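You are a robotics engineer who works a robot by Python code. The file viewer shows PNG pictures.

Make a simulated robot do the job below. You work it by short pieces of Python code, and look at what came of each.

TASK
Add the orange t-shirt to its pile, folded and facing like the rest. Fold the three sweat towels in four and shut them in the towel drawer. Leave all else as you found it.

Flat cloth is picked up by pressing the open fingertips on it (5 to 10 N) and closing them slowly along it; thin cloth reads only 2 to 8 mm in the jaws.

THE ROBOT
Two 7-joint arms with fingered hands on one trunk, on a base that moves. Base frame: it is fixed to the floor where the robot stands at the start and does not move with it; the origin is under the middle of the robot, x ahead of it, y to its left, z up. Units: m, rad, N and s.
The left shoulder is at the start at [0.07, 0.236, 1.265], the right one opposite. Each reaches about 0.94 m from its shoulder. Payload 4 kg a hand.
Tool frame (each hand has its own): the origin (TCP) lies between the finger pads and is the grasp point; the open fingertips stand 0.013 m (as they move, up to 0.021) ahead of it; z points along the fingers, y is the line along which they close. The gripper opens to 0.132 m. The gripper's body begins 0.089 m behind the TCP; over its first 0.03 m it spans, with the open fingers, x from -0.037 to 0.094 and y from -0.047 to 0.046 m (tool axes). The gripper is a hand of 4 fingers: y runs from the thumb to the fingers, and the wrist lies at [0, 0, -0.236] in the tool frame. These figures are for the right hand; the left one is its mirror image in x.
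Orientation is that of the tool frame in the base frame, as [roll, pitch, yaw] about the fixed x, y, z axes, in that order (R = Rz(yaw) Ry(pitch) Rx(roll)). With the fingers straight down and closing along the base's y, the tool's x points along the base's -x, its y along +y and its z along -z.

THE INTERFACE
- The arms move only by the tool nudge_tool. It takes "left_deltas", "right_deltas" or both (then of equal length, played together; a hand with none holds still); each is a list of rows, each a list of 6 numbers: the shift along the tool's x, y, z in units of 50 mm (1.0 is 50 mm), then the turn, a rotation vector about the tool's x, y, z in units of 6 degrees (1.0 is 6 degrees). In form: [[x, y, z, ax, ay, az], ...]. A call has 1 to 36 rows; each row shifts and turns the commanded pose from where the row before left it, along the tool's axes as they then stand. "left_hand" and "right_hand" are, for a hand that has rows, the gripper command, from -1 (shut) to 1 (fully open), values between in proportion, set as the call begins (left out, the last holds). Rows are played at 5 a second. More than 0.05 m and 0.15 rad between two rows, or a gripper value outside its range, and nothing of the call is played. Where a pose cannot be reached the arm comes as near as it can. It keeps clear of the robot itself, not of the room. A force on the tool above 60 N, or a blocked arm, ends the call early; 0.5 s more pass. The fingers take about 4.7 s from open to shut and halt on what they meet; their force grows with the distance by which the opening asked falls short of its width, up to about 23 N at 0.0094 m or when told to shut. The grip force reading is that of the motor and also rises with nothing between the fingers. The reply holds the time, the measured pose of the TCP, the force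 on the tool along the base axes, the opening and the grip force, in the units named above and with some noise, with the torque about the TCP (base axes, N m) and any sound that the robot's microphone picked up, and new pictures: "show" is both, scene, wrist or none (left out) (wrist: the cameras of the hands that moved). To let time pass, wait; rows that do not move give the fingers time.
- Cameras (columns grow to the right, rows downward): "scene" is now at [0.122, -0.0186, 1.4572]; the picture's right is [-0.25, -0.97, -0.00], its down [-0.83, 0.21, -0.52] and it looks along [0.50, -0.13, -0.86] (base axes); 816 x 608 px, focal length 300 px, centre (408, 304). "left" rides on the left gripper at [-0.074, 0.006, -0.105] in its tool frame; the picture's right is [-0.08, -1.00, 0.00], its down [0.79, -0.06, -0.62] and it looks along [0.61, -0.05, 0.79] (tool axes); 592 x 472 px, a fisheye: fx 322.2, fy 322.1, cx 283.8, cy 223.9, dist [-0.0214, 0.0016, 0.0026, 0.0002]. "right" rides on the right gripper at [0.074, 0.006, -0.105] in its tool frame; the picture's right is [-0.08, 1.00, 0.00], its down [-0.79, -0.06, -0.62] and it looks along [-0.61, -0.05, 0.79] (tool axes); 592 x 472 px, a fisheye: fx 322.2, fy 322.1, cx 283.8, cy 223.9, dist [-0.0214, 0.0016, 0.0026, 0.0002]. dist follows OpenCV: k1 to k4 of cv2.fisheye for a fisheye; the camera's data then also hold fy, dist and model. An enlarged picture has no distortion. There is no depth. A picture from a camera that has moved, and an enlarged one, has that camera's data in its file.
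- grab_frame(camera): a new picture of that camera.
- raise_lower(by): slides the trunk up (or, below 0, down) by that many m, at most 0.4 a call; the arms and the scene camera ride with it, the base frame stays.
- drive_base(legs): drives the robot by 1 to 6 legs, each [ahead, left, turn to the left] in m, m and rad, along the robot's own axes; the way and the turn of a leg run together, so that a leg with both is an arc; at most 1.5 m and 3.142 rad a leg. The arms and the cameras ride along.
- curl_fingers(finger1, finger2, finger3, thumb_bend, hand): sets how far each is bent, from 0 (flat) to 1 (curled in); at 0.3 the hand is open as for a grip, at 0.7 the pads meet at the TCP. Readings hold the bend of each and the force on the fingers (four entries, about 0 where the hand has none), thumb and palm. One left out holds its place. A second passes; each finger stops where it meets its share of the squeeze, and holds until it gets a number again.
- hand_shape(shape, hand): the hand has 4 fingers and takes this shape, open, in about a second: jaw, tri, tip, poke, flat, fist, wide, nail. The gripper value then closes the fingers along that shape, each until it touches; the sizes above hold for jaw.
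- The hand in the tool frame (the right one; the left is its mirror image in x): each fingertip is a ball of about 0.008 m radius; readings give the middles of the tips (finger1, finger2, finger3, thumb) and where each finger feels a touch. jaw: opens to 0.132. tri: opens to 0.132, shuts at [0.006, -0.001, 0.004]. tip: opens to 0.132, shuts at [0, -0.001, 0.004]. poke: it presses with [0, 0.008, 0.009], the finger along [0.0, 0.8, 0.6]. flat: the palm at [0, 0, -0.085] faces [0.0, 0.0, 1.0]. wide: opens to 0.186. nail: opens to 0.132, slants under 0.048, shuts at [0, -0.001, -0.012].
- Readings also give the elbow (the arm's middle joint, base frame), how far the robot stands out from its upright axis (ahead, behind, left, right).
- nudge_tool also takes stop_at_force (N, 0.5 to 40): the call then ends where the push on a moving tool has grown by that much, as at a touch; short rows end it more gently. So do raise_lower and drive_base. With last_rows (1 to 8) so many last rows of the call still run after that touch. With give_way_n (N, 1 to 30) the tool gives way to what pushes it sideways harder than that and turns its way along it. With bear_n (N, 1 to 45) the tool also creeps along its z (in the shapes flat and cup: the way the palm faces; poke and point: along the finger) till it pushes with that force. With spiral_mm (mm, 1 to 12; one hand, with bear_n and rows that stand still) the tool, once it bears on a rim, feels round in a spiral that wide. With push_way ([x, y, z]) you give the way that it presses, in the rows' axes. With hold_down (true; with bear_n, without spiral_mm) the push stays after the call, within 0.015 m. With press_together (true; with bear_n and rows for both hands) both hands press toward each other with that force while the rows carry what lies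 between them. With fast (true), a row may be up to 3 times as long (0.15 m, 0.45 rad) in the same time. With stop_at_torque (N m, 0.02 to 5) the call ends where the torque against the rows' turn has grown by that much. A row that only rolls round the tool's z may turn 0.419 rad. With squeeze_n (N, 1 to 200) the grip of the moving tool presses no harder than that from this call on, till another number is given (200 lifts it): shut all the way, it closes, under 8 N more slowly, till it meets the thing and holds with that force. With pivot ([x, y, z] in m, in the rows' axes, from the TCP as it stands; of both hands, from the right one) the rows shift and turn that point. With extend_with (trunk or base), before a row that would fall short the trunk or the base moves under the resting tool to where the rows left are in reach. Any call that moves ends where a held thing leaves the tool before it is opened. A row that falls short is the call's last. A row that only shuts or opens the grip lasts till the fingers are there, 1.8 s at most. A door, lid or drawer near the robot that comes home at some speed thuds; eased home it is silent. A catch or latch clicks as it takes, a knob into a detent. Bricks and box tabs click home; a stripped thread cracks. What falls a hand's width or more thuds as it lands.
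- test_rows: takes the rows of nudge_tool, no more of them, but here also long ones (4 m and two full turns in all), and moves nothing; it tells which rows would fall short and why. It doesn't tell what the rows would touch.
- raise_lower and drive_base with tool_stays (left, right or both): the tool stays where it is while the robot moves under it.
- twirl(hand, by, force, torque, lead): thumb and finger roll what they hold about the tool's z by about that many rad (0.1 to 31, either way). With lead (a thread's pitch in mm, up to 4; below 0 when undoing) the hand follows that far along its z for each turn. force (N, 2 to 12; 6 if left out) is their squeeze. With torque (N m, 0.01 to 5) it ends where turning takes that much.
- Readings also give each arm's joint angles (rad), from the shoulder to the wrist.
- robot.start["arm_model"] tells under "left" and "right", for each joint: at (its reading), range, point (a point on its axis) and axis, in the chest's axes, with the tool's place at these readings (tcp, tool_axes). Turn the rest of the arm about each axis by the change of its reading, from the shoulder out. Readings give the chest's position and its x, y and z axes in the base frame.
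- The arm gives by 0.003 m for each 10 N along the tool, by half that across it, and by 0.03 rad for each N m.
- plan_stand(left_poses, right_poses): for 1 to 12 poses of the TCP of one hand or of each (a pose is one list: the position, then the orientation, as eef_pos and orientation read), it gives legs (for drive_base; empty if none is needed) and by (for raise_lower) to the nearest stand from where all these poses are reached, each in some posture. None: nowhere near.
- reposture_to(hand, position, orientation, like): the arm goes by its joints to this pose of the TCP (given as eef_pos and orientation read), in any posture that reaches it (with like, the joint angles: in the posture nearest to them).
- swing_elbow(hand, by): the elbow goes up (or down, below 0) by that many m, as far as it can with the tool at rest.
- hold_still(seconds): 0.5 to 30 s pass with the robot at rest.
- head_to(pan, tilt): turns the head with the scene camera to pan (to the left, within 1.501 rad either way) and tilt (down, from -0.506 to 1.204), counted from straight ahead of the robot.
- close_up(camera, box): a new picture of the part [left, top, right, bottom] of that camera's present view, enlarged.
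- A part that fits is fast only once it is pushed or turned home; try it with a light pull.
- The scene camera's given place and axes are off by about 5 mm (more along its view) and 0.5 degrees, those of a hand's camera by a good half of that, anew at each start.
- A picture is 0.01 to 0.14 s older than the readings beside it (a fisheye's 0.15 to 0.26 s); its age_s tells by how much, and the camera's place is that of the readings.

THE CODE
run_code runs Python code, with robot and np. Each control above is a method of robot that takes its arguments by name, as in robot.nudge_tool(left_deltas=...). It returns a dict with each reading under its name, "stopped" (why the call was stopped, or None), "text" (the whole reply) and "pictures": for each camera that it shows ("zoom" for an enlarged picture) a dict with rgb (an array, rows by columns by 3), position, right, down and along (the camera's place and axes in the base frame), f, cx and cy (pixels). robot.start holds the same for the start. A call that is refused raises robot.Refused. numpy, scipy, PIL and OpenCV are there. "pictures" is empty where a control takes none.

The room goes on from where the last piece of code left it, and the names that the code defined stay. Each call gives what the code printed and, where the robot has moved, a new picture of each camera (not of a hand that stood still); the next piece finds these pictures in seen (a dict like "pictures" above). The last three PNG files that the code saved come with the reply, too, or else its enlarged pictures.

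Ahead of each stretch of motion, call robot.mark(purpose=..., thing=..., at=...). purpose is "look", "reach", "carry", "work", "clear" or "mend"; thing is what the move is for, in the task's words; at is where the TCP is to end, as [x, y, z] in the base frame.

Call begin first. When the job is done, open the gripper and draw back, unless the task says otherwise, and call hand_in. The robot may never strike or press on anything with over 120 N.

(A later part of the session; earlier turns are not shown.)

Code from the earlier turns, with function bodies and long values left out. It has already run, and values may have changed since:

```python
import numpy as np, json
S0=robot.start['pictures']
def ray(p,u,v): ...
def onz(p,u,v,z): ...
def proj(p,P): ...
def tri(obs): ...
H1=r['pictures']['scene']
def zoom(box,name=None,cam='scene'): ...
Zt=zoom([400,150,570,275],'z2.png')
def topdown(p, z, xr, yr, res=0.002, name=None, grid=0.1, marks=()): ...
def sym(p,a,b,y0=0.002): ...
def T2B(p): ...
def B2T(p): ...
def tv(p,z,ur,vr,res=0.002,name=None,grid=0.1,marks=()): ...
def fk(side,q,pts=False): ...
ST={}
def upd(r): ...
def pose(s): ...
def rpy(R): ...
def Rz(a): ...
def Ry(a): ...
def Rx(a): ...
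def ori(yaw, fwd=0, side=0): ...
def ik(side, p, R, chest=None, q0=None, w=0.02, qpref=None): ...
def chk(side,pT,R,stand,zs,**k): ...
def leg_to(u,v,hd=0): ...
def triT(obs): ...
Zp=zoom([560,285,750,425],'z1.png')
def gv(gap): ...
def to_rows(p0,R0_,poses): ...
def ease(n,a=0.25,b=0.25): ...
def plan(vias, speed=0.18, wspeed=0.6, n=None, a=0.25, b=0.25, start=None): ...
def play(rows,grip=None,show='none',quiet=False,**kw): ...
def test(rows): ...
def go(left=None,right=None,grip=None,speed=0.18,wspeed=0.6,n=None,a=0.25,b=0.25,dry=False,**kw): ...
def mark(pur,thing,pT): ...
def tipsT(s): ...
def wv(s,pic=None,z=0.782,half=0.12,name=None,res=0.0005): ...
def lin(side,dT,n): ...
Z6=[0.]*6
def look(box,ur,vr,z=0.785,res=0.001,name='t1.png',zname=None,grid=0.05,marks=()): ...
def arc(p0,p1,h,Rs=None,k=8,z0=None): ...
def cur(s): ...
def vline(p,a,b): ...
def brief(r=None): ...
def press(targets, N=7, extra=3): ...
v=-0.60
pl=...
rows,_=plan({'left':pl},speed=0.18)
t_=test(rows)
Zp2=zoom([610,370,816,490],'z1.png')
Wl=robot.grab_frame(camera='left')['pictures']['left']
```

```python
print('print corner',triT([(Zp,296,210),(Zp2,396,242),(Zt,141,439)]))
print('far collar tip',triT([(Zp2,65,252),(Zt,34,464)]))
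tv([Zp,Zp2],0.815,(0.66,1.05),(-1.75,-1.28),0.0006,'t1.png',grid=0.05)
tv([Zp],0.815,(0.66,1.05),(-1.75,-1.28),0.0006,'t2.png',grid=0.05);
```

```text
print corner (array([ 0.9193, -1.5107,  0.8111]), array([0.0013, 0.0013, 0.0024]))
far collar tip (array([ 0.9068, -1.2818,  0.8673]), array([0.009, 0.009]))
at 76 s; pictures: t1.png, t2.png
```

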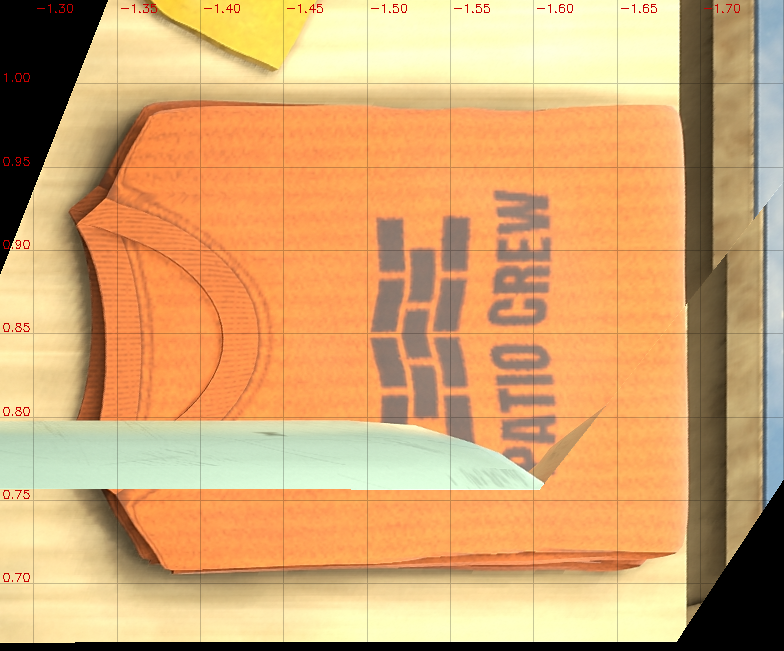

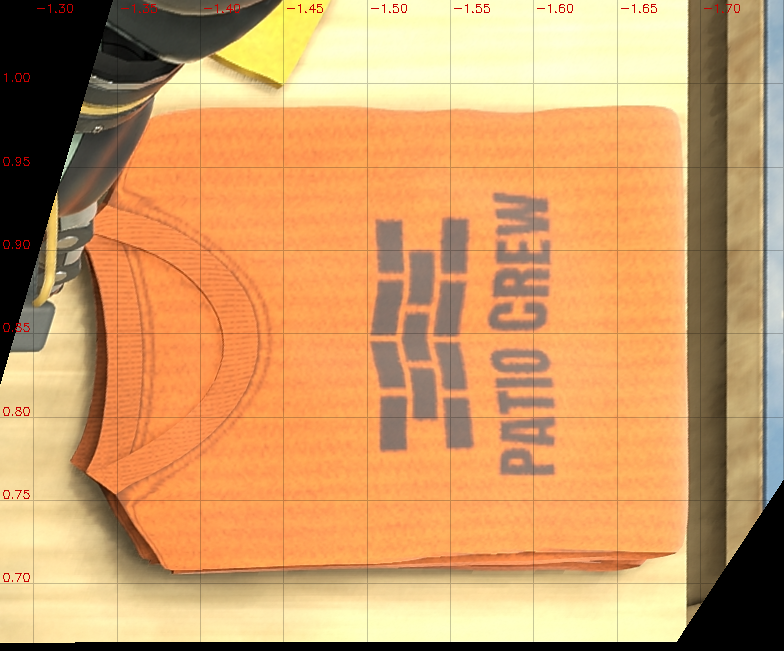

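```python
mark('reach','orange t-shirt',[0.885,-0.483,0.80])
brief(robot.raise_lower(by=0.06))
r=robot.drive_base(legs=[leg_to(0.58,-0.60)]); brief(r)
V={'left':[([0.92,-0.34,0.93],ori(-60)),([0.895,-0.44,0.88],ori(-78)),([0.885,-0.483,0.835],ori(-90))],
   'right':[([1.04,-0.74,0.95],ori(115)),([1.075,-0.58,0.91],ori(200)),([1.082,-0.492,0.835],ori(270))]}
rows,_=plan(V,wspeed=0.72,a=0.12,b=0.15)
t_=test(rows)
```

```text
l T [ 0.981 -0.5    0.97 ] yaw -45 z [-0. -0. -1.] F [ 0.  -0.6  0.2] gap 0.0356 gf 0.0 ff [0.0, 0.0, 0.0, 0.1] elb [ 0.79 -0.29  1.32] q [ 1.52  1.35 -1.7   2.25 -1.44 -0.12  1.68]
r T [ 1.03  -1.159  0.96 ] yaw 30 z [-0.   -0.01 -1.  ] F [-0.2 -0.2 -0.1] gap 0.0367 gf 0.1 ff [0.1, 0.0, 0.1, 0.0] elb [ 0.88 -1.38  1.36] q [ 1.75  1.05 -2.    2.14 -1.29 -0.08  2.12]
base T [ 0.615 -0.862] hd -0.1 chest z 1.3337 t 77.4
l T [ 0.946 -0.236  0.97 ] yaw -45 z [-0. -0. -1.] F [ 0.  -0.4  0. ] gap 0.0356 gf 0.0 ff [0.1, 0.0, 0.1, 0.0] elb [ 0.75 -0.03  1.33] q [ 1.52  1.35 -1.7   2.25 -1.44 -0.11  1.68]
r T [ 0.996 -0.896  0.96 ] yaw 30 z [-0. -0. -1.] F [-0.2  0.   0. ] gap 0.0367 gf 0.1 ff [0.0, 0.1, 0.0, 0.1] elb [ 0.84 -1.12  1.36] q [ 1.75  1.05 -2.    2.14 -1.29 -0.08  2.11]
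base T [ 0.581 -0.599] hd -0.0 chest z 1.3336 t 79.8
TEST 34 rows: every row is in reach
left fingertips at the last pose, as now bent (base frame): [[0.92, -0.395, 0.83], [0.942, -0.392, 0.83], [0.965, -0.389, 0.83], [0.936, -0.34, 0.832]]
right fingertips at the last pose, as now bent (base frame): [[1.163, -0.373, 0.829], [1.14, -0.376, 0.829], [1.117, -0.379, 0.829], [1.133, -0.323, 0.83]]
at 80 s; pictures: scene, right, left
```

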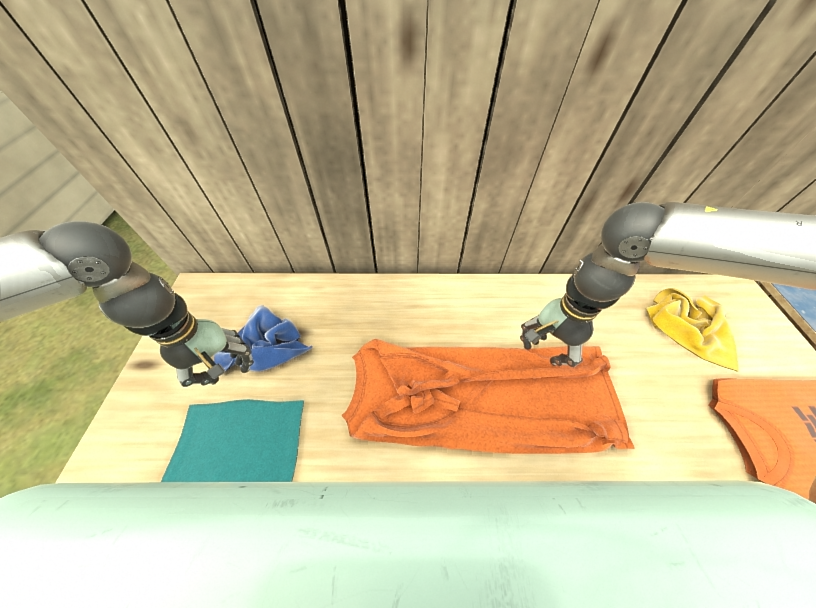

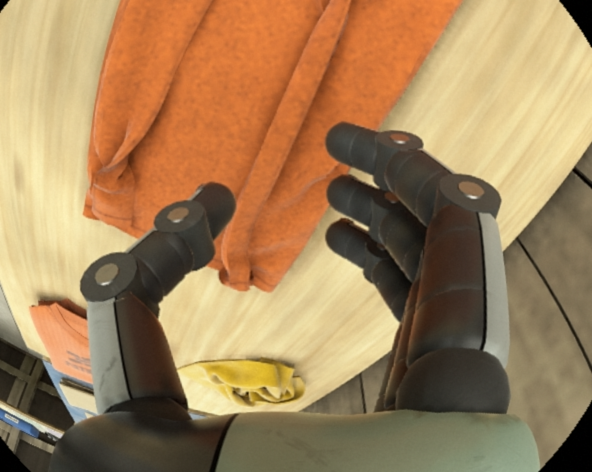

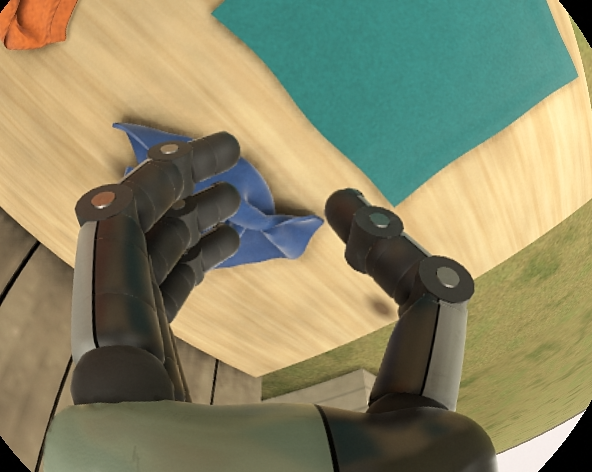

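```python
look(None,(0.8,1.16),(-0.75,-0.39),z=0.788,res=0.0005,zname='z1.png')
Wb_l=seen['left']
def coarse(vias):
    return {s:to_rows(*pose(s),[(T2B(p),R) for p,R in vs]) for s,vs in vias.items()}
def fold1(u,yaw):
    return [([u,-0.485,0.80],ori(yaw)),([u,-0.50,0.90],ori(yaw)),([u,-0.55,0.99],ori(yaw)),([u,-0.62,1.05],ori(yaw)),([u,-0.69,0.99],ori(yaw)),([u,-0.74,0.90],ori(yaw)),([u,-0.75,0.80],ori(yaw))]
test(coarse({'left':V['left']+fold1(0.885,-90),'right':V['right']+fold1(1.082,270)}));
```

```text
TEST 10 rows: every row is in reach
left fingertips at the last pose, as now bent (base frame): [[0.953, -0.66, 0.795], [0.976, -0.657, 0.795], [0.999, -0.654, 0.795], [0.97, -0.604, 0.797]]
right fingertips at the last pose, as now bent (base frame): [[1.196, -0.629, 0.794], [1.173, -0.632, 0.794], [1.15, -0.635, 0.794], [1.166, -0.579, 0.795]]
at 80 s; pictures: scene, z1.png, t1.png
```

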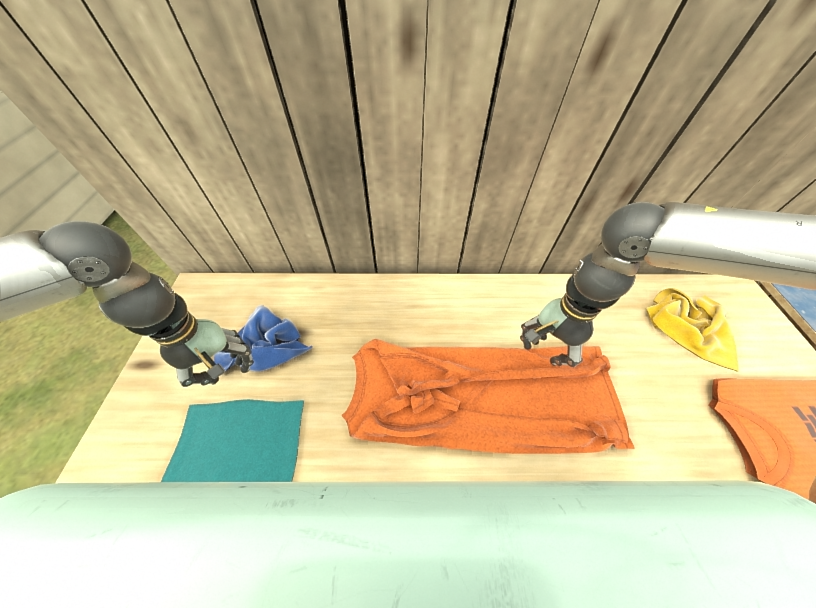

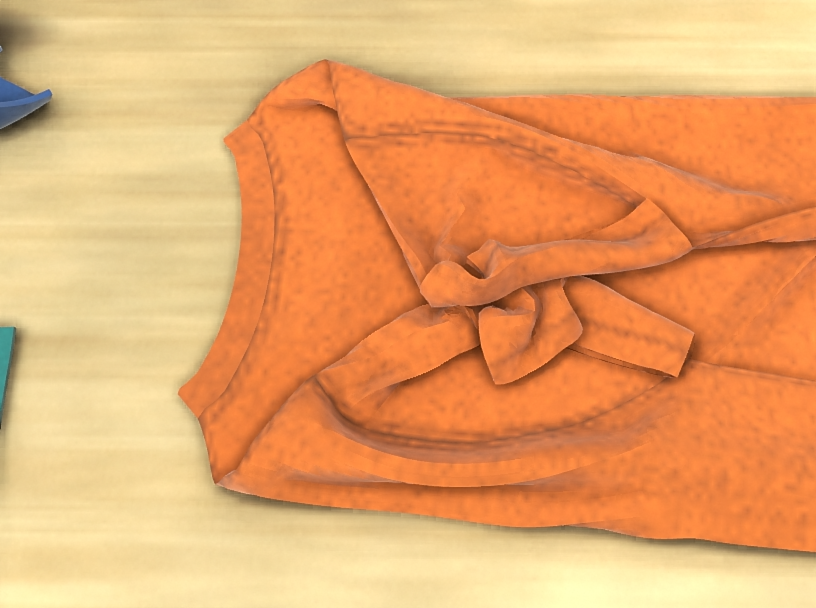

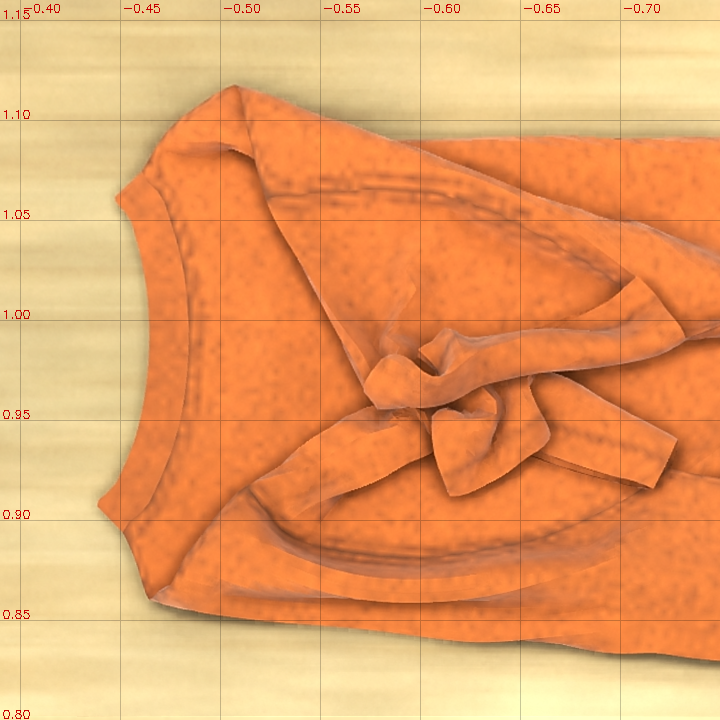

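```python
V={'left':[([0.92,-0.34,0.93],ori(-60)),([0.895,-0.44,0.88],ori(-78)),([0.887,-0.485,0.83],ori(-90))],
   'right':[([1.04,-0.74,0.95],ori(115)),([1.075,-0.58,0.91],ori(200)),([1.083,-0.504,0.83],ori(270))]}
rows,_=plan(V,wspeed=0.72,a=0.12,b=0.15)
r=play(rows,grip={'left':0.031,'right':0.037})
for s in('left','right'): wv(s,robot.grab_frame(camera=s)['pictures'][s],z=0.788,half=0.09)
```

```text
l T [ 0.886 -0.485  0.83 ] yaw -90 z [ 0. -0. -1.] F [-0.1 -0.5  0.1] gap 0.0326 gf 0.1 ff [0.1, 0.0, 0.1, 0.0] elb [ 0.96 -0.23  1.24] q [ 1.32  0.48 -2.03  2.15 -1.19 -0.5   1.63]
r T [ 1.084 -0.505  0.83 ] yaw -90 z [ 0. -0. -1.] F [-0.3 -0.2  0.1] gap 0.037 gf 0.1 ff [0.0, 0.1, 0.0, 0.0] elb [ 0.98 -0.73  1.29] q [ 1.48 -0.23 -2.15  1.12 -1.02  0.14 -1.73]
base T [ 0.581 -0.599] hd -0.0 chest z 1.3338 t 87.1
at 87 s; pictures: scene, right, left, left_td.png, right_td.png
```

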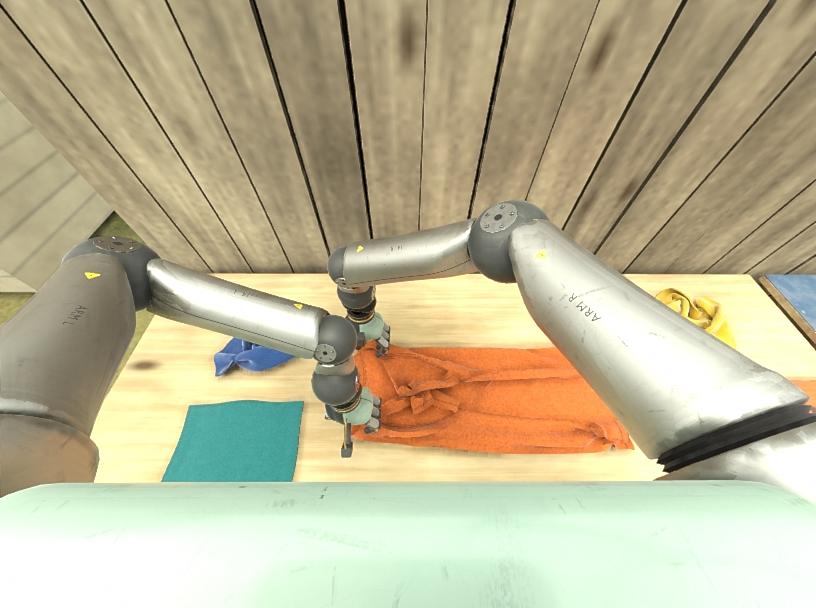

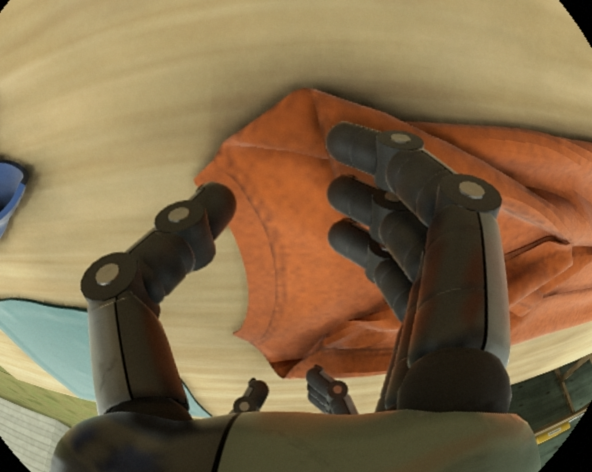

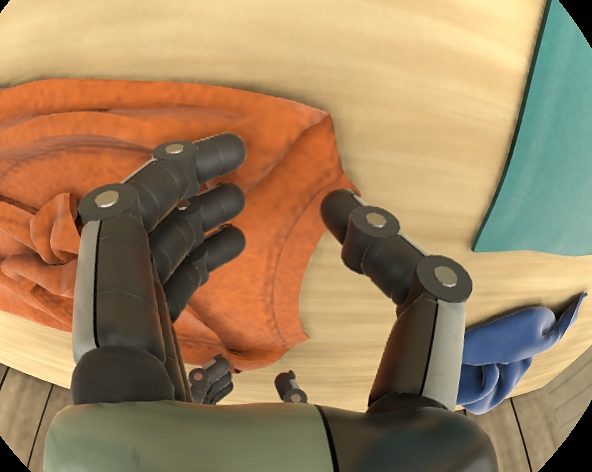

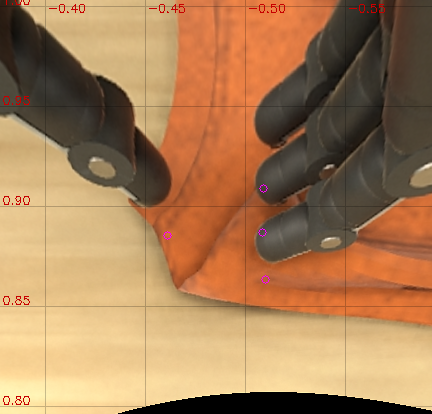

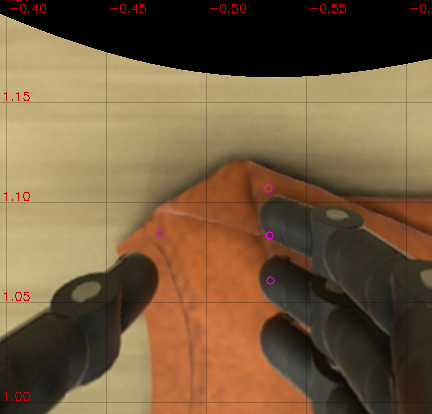

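```python
press({'left':[0.885,-0.486,0.803],'right':[1.094,-0.517,0.808]});
r=play({'left':lin('left',[0,-0.008,0],6)+[Z6]*3,'right':lin('right',[0,-0.008,0],6)+[Z6]*3},grip={'left':0.0,'right':0.0},bear_n=7)
print(ST['left_fingertips'],ST['right_fingertips'])
```

```text
l T [ 0.885 -0.487  0.796] yaw -90 z [-0.   -0.01 -1.  ] F [0.9 0.1 6. ] gap 0.0323 gf 0.1 ff [0.0, 0.1, 0.0, 0.1] elb [ 0.95 -0.23  1.22] q [ 1.25  0.48 -2.05  2.07 -1.12 -0.54  1.54]
r T [ 1.093 -0.517  0.804] yaw -90 z [ 0. -0. -1.] F [-0.3  0.1  6.9] gap 0.037 gf 0.1 ff [0.1, 0.1, 0.0, 0.0] elb [ 0.97 -0.73  1.27] q [ 1.43 -0.23 -2.2   1.03 -0.98  0.16 -1.78]
base T [ 0.581 -0.599] hd -0.0 chest z 1.3341 t 91.5
l T [ 0.885 -0.496  0.796] yaw -90 z [-0.   -0.01 -1.  ] F [ 0.5 -2.5  7.8] gap 0.0 gf 23.2 ff [0.1, 0.1, 0.0, 0.0] elb [ 0.95 -0.24  1.22] q [ 1.25  0.45 -2.04  2.05 -1.13 -0.54  1.56]
r T [ 1.094 -0.526  0.804] yaw -90 z [ 0. -0. -1.] F [-0.9 -2.6 10.3] gap 0.0 gf 0.0 ff [0.0, 0.0, 0.0, 0.0] elb [ 0.98 -0.74  1.27] q [ 1.43 -0.21 -2.2   1.06 -0.98  0.14 -1.78]
base T [ 0.581 -0.599] hd -0.0 chest z 1.3342 t 93.8
[[-0.0231, 0.0037, 0.0051], [-0.0003, 0.0088, 0.0064], [0.0228, -0.0002, 0.0042], [0.0002, -0.0081, 0.0046]] [[0.0231, 0.0034, 0.005], [0.0002, 0.0082, 0.0062], [-0.0223, 0.0001, 0.0059], [0.0001, -0.006, 0.0059]]
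at 94 s; pictures: scene, right, left
```

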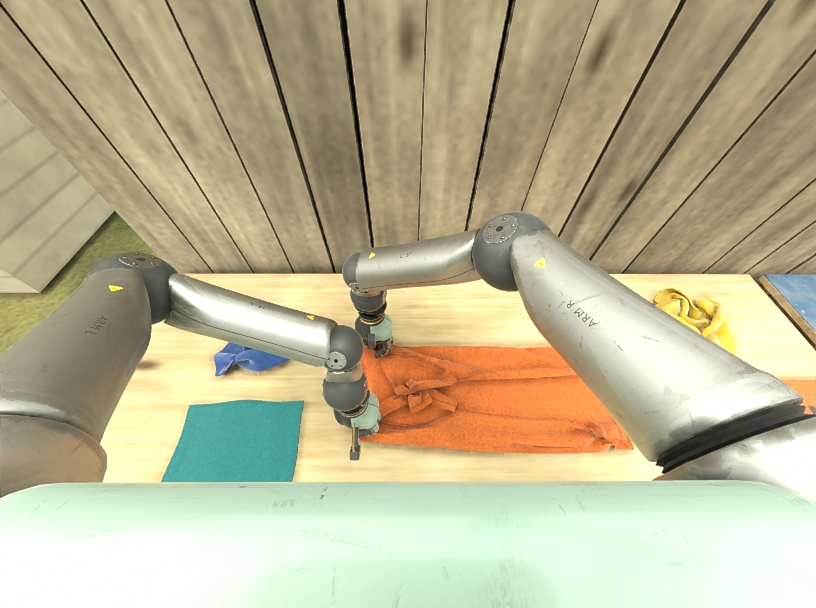

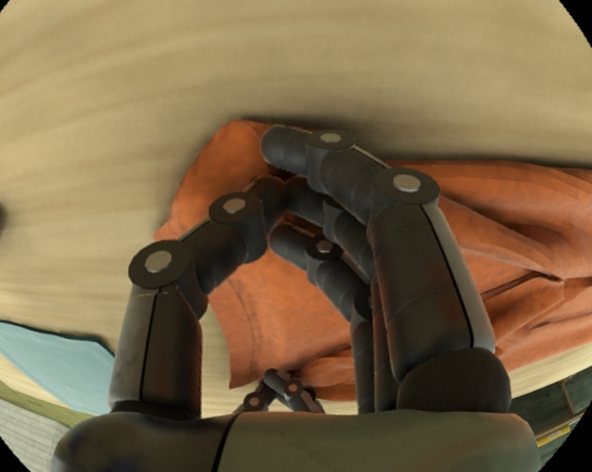

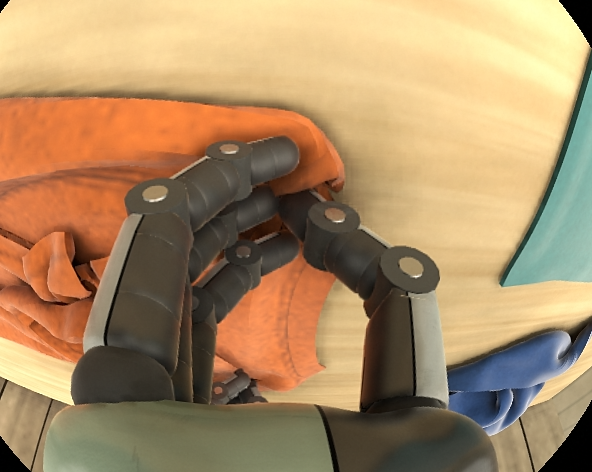

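```python
zoom([180,100,400,290],'z1.png','left');zoom([160,100,380,290],'z2.png','right');
r=robot.hold_still(seconds=0.5);brief(r);print(ST['left_fingertips'],ST['right_fingertips'])
```

```text
l T [ 0.886 -0.495  0.797] yaw -90 z [ 0. -0. -1.] F [0.5 0.2 7.7] gap 0.0 gf 22.9 ff [0.1, 0.1, 0.0, 0.0] elb [ 0.95 -0.24  1.22] q [ 1.25  0.45 -2.05  2.06 -1.13 -0.54  1.56]
r T [ 1.094 -0.523  0.804] yaw -90 z [ 0. -0. -1.] F [0.4 1.8 9. ] gap 0.0 gf 23.0 ff [0.0, 0.0, 0.1, 0.0] elb [ 0.98 -0.74  1.27] q [ 1.43 -0.21 -2.2   1.06 -0.98  0.14 -1.78]
base T [ 0.581 -0.599] hd -0.0 chest z 1.334 t 97.9
[[-0.0226, -0.0042, 0.0014], [-0.0001, 0.0112, 0.006], [0.0225, -0.0124, 0.0], [0.0003, -0.0039, 0.0019]] [[0.0239, -0.0101, -0.0011], [-0.0002, 0.0109, 0.0057], [-0.0231, -0.0117, -0.0009], [-0.0006, 0.0006, 0.0032]]
at 98 s; pictures: scene, z1.png, z2.png
```

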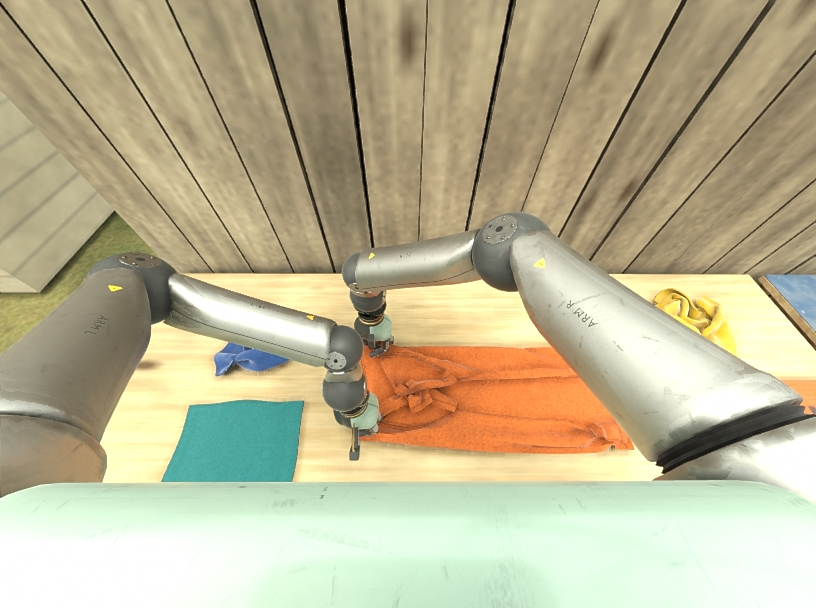

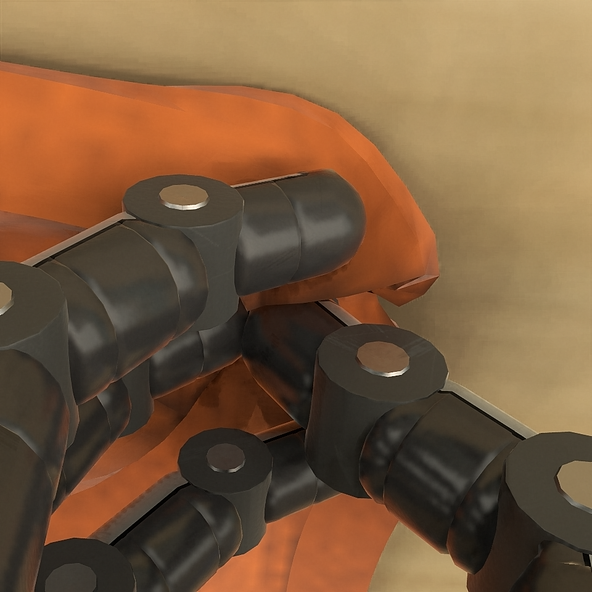

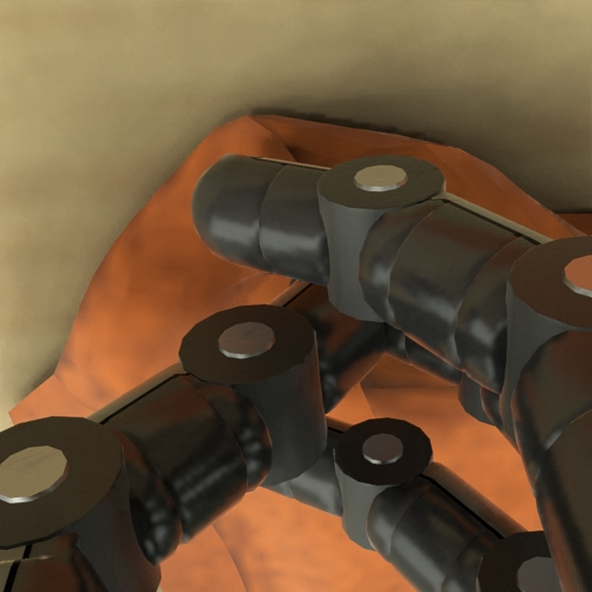

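```python
mark('work','orange t-shirt',[0.885,-0.50,0.835])
r=go(left=[([0.885,-0.50,0.835],None)],right=[([1.094,-0.528,0.84],None)],speed=0.08)
print(ST['left_fingertips'],ST['right_fingertips'])
zoom([140,60,440,330],'z1.png','left');zoom([120,60,420,330],'z2.png','right');zoom([320,320,480,460],'z3.png');
```

```text
l T [ 0.885 -0.501  0.833] yaw -90 z [-0. -0. -1.] F [ 0.  -0.6 -0.1] gap 0.0 gf 3.1 ff [0.0, 0.1, 0.0, 0.0] elb [ 0.96 -0.24  1.24] q [ 1.31  0.44 -2.    2.14 -1.23 -0.49  1.68]
r T [ 1.094 -0.53   0.836] yaw -90 z [ 0.  0. -1.] F [-0.2 -0.2  0.2] gap 0.0 gf 2.7 ff [0.0, 0.0, 0.1, 0.1] elb [ 0.99 -0.75  1.29] q [ 1.5  -0.16 -2.15  1.18 -1.01  0.14 -1.74]
base T [ 0.581 -0.599] hd -0.0 chest z 1.334 t 100.8
[[-0.0222, 0.0024, 0.005], [-0.0007, 0.0093, 0.0078], [0.0228, 0.0018, 0.006], [0.0003, -0.0039, 0.0019]] [[0.0237, 0.0016, 0.0048], [-0.0008, 0.0084, 0.0076], [-0.023, 0.0028, 0.0052], [0.0, -0.0059, 0.0033]]
at 101 s; pictures: scene, right, left, z1.png, z2.png, z3.png
```

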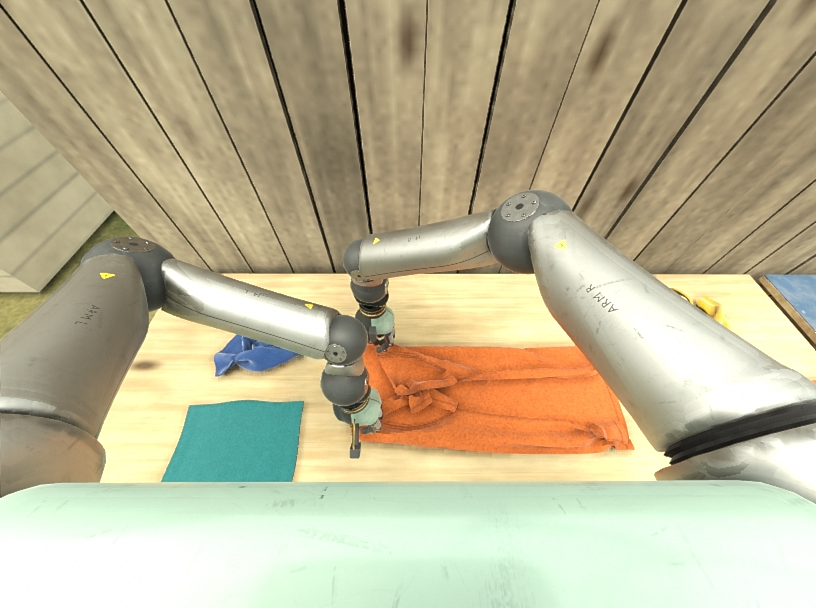

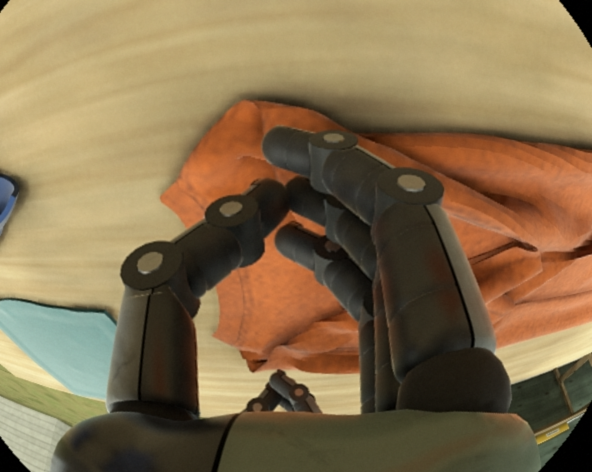

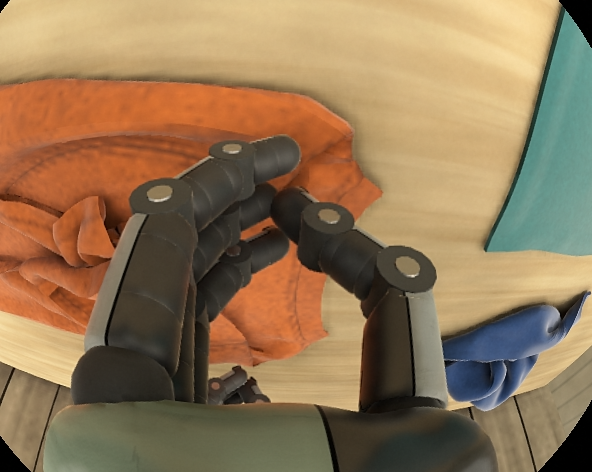

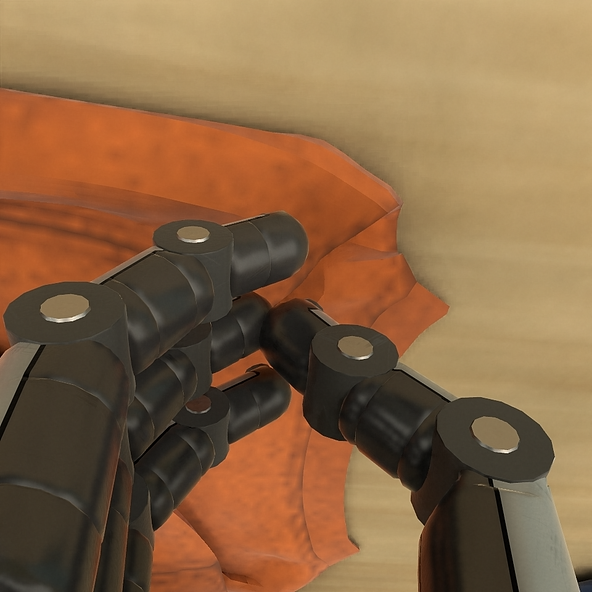

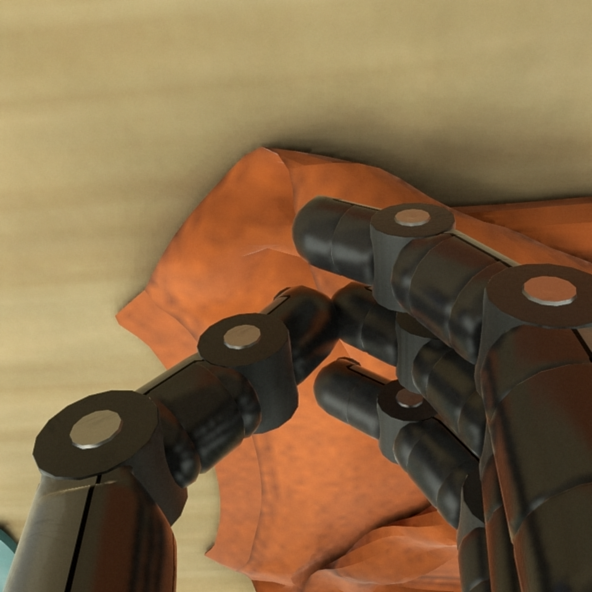

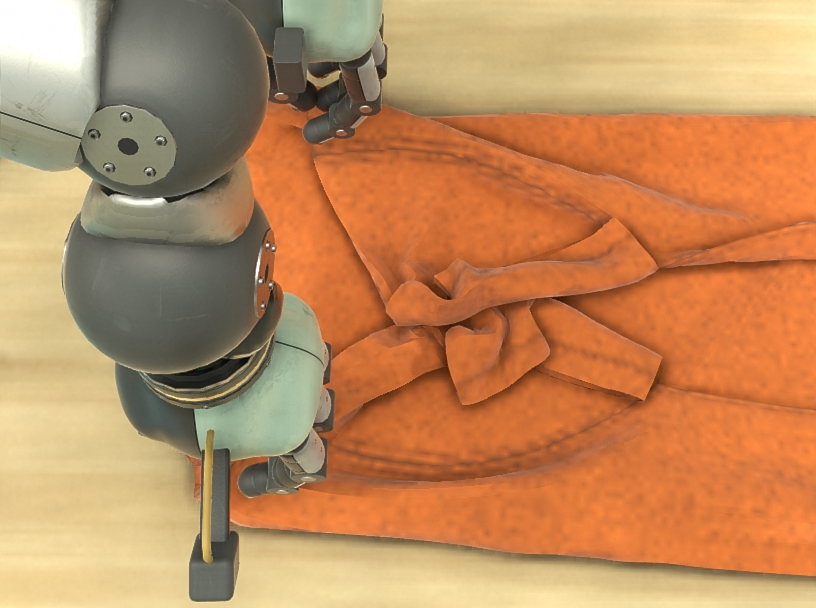

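```python
mark('mend','orange t-shirt',[0.885,-0.492,0.80])
def tilt_thumb(R,deg): return R@Rx(-deg)   # + lowers the thumb (tool -y) along tool z
r=go(left=[([0.885,-0.493,0.825],tilt_thumb(ori(-90),2.5))],right=[([1.092,-0.52,0.83],tilt_thumb(ori(270),3.5))],grip={'left':0.046,'right':0.046},n=8)
print([t.round(4) for t in tipsT('left')],[t.round(4) for t in tipsT('right')])
print(ST['left_torque'],ST['right_torque'])
for s in('left','right'): wv(s,robot.grab_frame(camera=s)['pictures'][s],z=0.788,half=0.09)
```

```text
l T [ 0.885 -0.493  0.825] yaw -90 z [ 0.   -0.04 -1.  ] F [ 0.1 -0.6  0.2] gap 0.0458 gf 0.0 ff [0.1, 0.0, 0.0, 0.0] elb [ 0.95 -0.22  1.23] q [ 1.29  0.5  -2.01  2.15 -1.17 -0.52  1.58]
r T [ 1.092 -0.52   0.829] yaw -90 z [-0.   -0.06 -1.  ] F [-0.  -0.1  0.3] gap 0.0455 gf 0.0 ff [0.1, 0.0, 0.1, 0.0] elb [ 0.97 -0.73  1.28] q [ 1.45 -0.24 -2.14  1.04 -1.1   0.15 -1.79]
base T [ 0.581 -0.599] hd -0.0 chest z 1.3337 t 103.2
[array([ 0.8619, -0.5231,  0.8212]), array([ 0.885 , -0.5244,  0.8217]), array([ 0.9075, -0.5246,  0.8215]), array([ 0.8854, -0.4593,  0.8205])] [array([ 1.1148, -0.5518,  0.8252]), array([ 1.0917, -0.5517,  0.8261]), array([ 1.069 , -0.5515,  0.8251]), array([ 1.0912, -0.4871,  0.8231])]
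[0.11, 0.03, 0.01] [0.01, 0.0, 0.01]
at 103 s; pictures: scene, right, left, left_td.png, right_td.png
```

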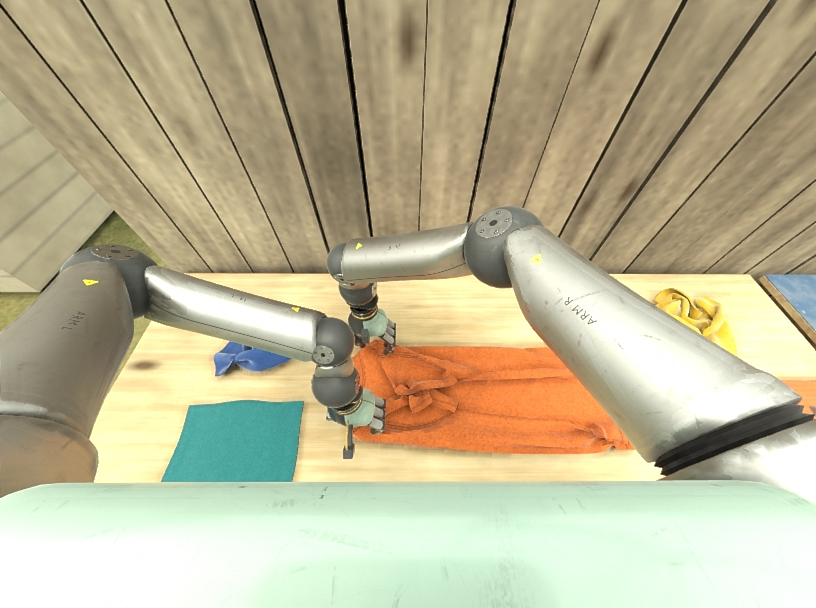

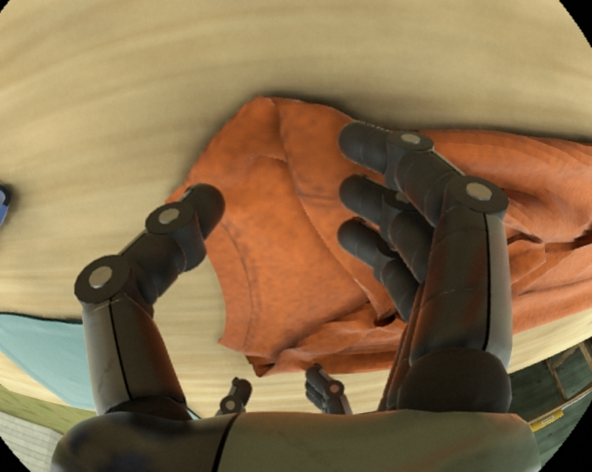

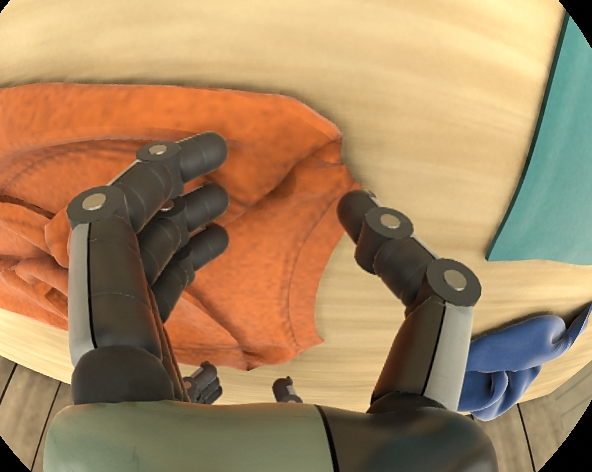

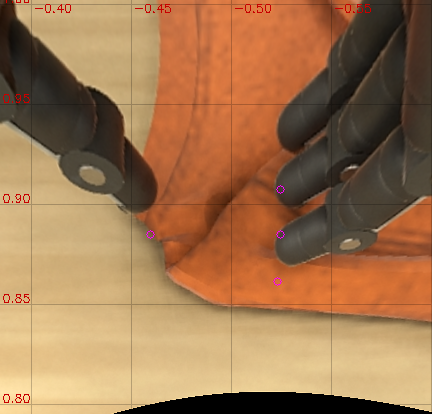

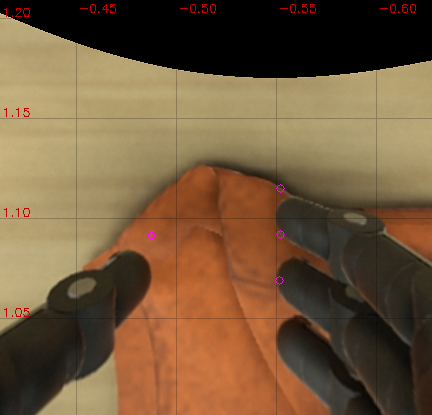

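```python
BASE={}
def tare():
    for s in('left','right'): BASE[s]=(np.array(ST[s+'_contact_force']),np.array(ST[s+'_torque']))
def cop(s):
    F=np.array(ST[s+'_contact_force'])-BASE[s][0];T=np.array(ST[s+'_torque'])-BASE[s][1];R=pose(s)[1]
    f=R.T@F;t=R.T@T; zc=0.013
    y=(t[0]+zc*f[1])/f[2]; x=(zc*f[0]-t[1])/f[2]
    return float(x),float(y),float(-f[2])
tare()
press({'left':[0.892,-0.498,0.803],'right':[1.087,-0.517,0.808]});
print(cop('left'),cop('right'),ST['left_torque'],ST['right_torque'])
```

```text
l T [ 0.892 -0.498  0.796] yaw -90 z [ 0.   -0.04 -1.  ] F [0.1 0.1 5.1] gap 0.0458 gf 0.0 ff [0.0, 0.0, 0.0, 0.1] elb [ 0.95 -0.23  1.21] q [ 1.23  0.49 -2.02  2.05 -1.1  -0.54  1.48]
r T [ 1.087 -0.517  0.802] yaw -90 z [ 0.   -0.07 -1.  ] F [-0.3 -1.   5.7] gap 0.0462 gf 0.2 ff [0.1, 0.0, 0.0, 0.0] elb [ 0.97 -0.71  1.26] q [ 1.4  -0.28 -2.18  0.96 -1.08  0.14 -1.81]
base T [ 0.581 -0.599] hd -0.0 chest z 1.3338 t 106.8
(-0.00571466165919201, 0.03130878686056415, 4.925178522654161) (0.004693203713038653, 0.024011219807011337, 5.327892559734817) [-0.04, 0.04, 0.01] [-0.13, -0.04, 0.0]
at 107 s; pictures: scene, right, left
```

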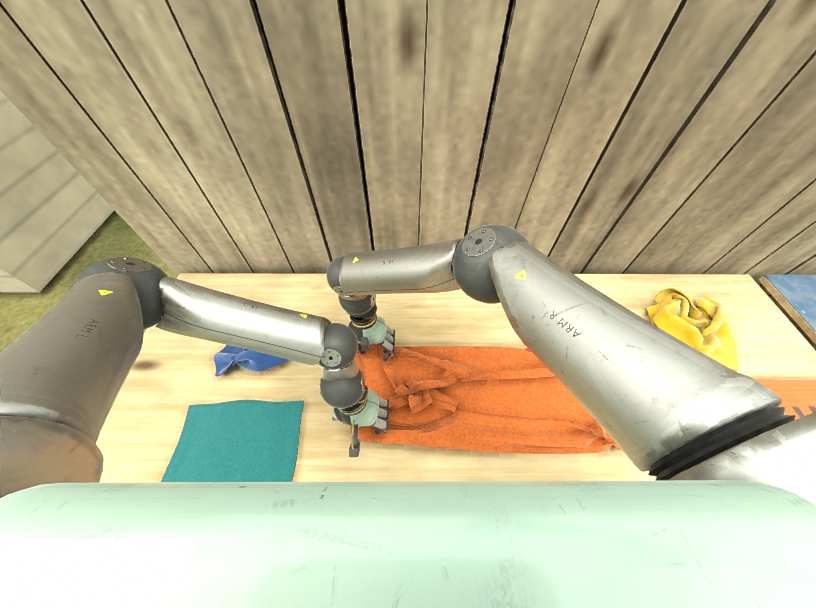

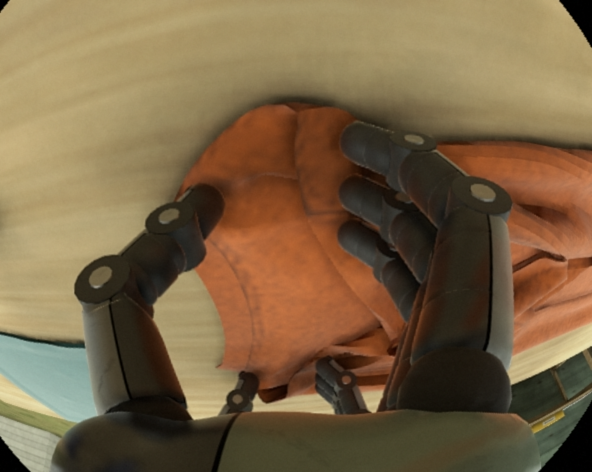

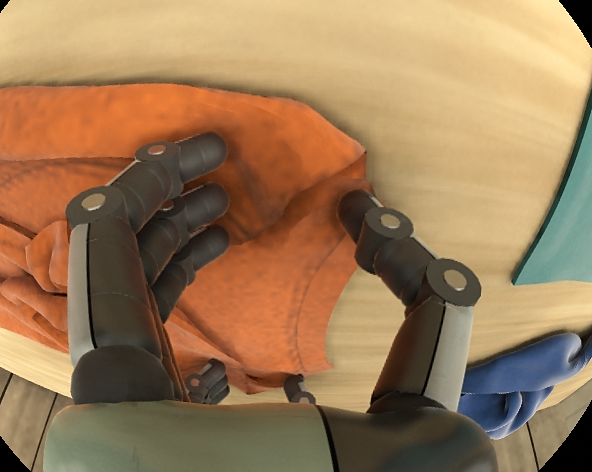

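```python
def roll_rows(deg,n=3): return [[0,0,0,-deg/6/n,0,0] for _ in range(n)]
r=play({'left':roll_rows(3.0)+[Z6]*3,'right':roll_rows(2.2)+[Z6]*3},bear_n=8)
print(cop('left'),cop('right'))
```

```text
l T [ 0.891 -0.498  0.797] yaw -90 z [ 0.   -0.09 -1.  ] F [ 0.1 -0.2  8.1] gap 0.0462 gf 0.0 ff [0.0, 0.0, 0.1, 0.1] elb [ 0.94 -0.21  1.22] q [ 1.23  0.54 -2.02  2.07 -1.04 -0.55  1.42]
r T [ 1.087 -0.517  0.802] yaw -90 z [ 0.01 -0.1  -1.  ] F [ 1.3 -0.2  8.6] gap 0.0462 gf 0.0 ff [0.1, 0.0, 0.1, 0.0] elb [ 0.96 -0.7   1.26] q [ 1.39 -0.32 -2.2   0.91 -1.1   0.16 -1.81]
base T [ 0.581 -0.599] hd -0.0 chest z 1.3339 t 108.3
(0.002619361805543309, -0.03197972290459837, 7.906176793403602) (-0.0005355597649816862, -0.007243020678264144, 8.244439594908007)
at 108 s; pictures: scene
```

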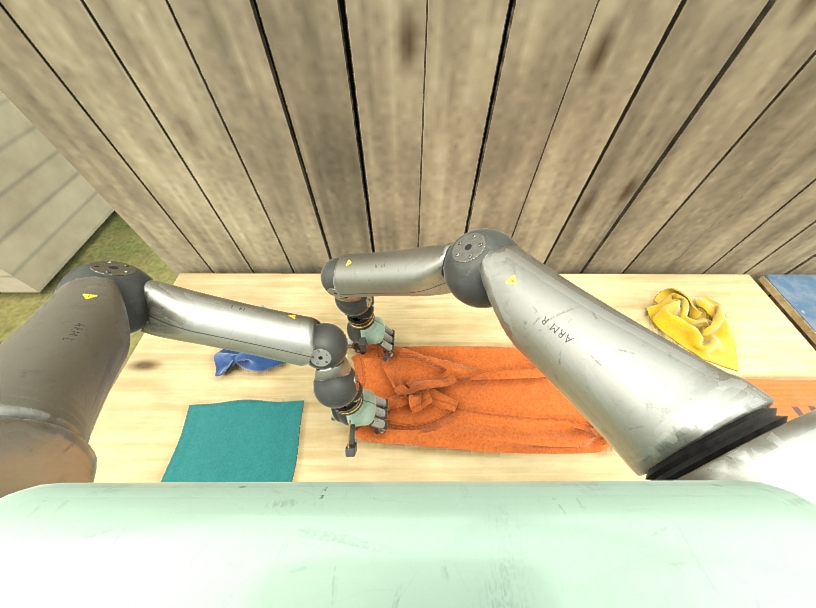

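```python
def hrows(side,dT,n):
    # horizontal shift in table frame, spread over n rows
    return lin(side,dT,n)
r=play({'left':lin('left',[0,-0.006,0],8)+[Z6]*3,'right':lin('right',[0,-0.006,0],8)+[Z6]*3},grip={'left':0.0,'right':0.0},bear_n=8)
def tipgap(s):
    t=ST[s+'_fingertips']; return round(t[1][1]-t[3][1],4)
print(tipgap('left'),tipgap('right'))
zoom([140,60,440,330],'z1.png','left');zoom([120,60,420,330],'z2.png','right');
```

```text
l T [ 0.892 -0.503  0.796] yaw -90 z [ 0.   -0.09 -1.  ] F [ 2.3  1.9 10.6] gap 0.0029 gf 22.9 ff [0.0, 0.1, 0.1, 0.0] elb [ 0.94 -0.21  1.21] q [ 1.22  0.53 -2.01  2.06 -1.04 -0.55  1.42]
r T [ 1.086 -0.521  0.801] yaw -90 z [ 0.   -0.1  -0.99] F [-1.8  2.2  7.2] gap 0.0 gf 22.5 ff [0.1, 0.0, 0.1, 0.0] elb [ 0.96 -0.71  1.26] q [ 1.39 -0.31 -2.2   0.94 -1.1   0.15 -1.81]
base T [ 0.581 -0.599] hd -0.0 chest z 1.334 t 113.9
0.0183 0.0167
at 114 s; pictures: scene, right, left, z1.png, z2.png
```

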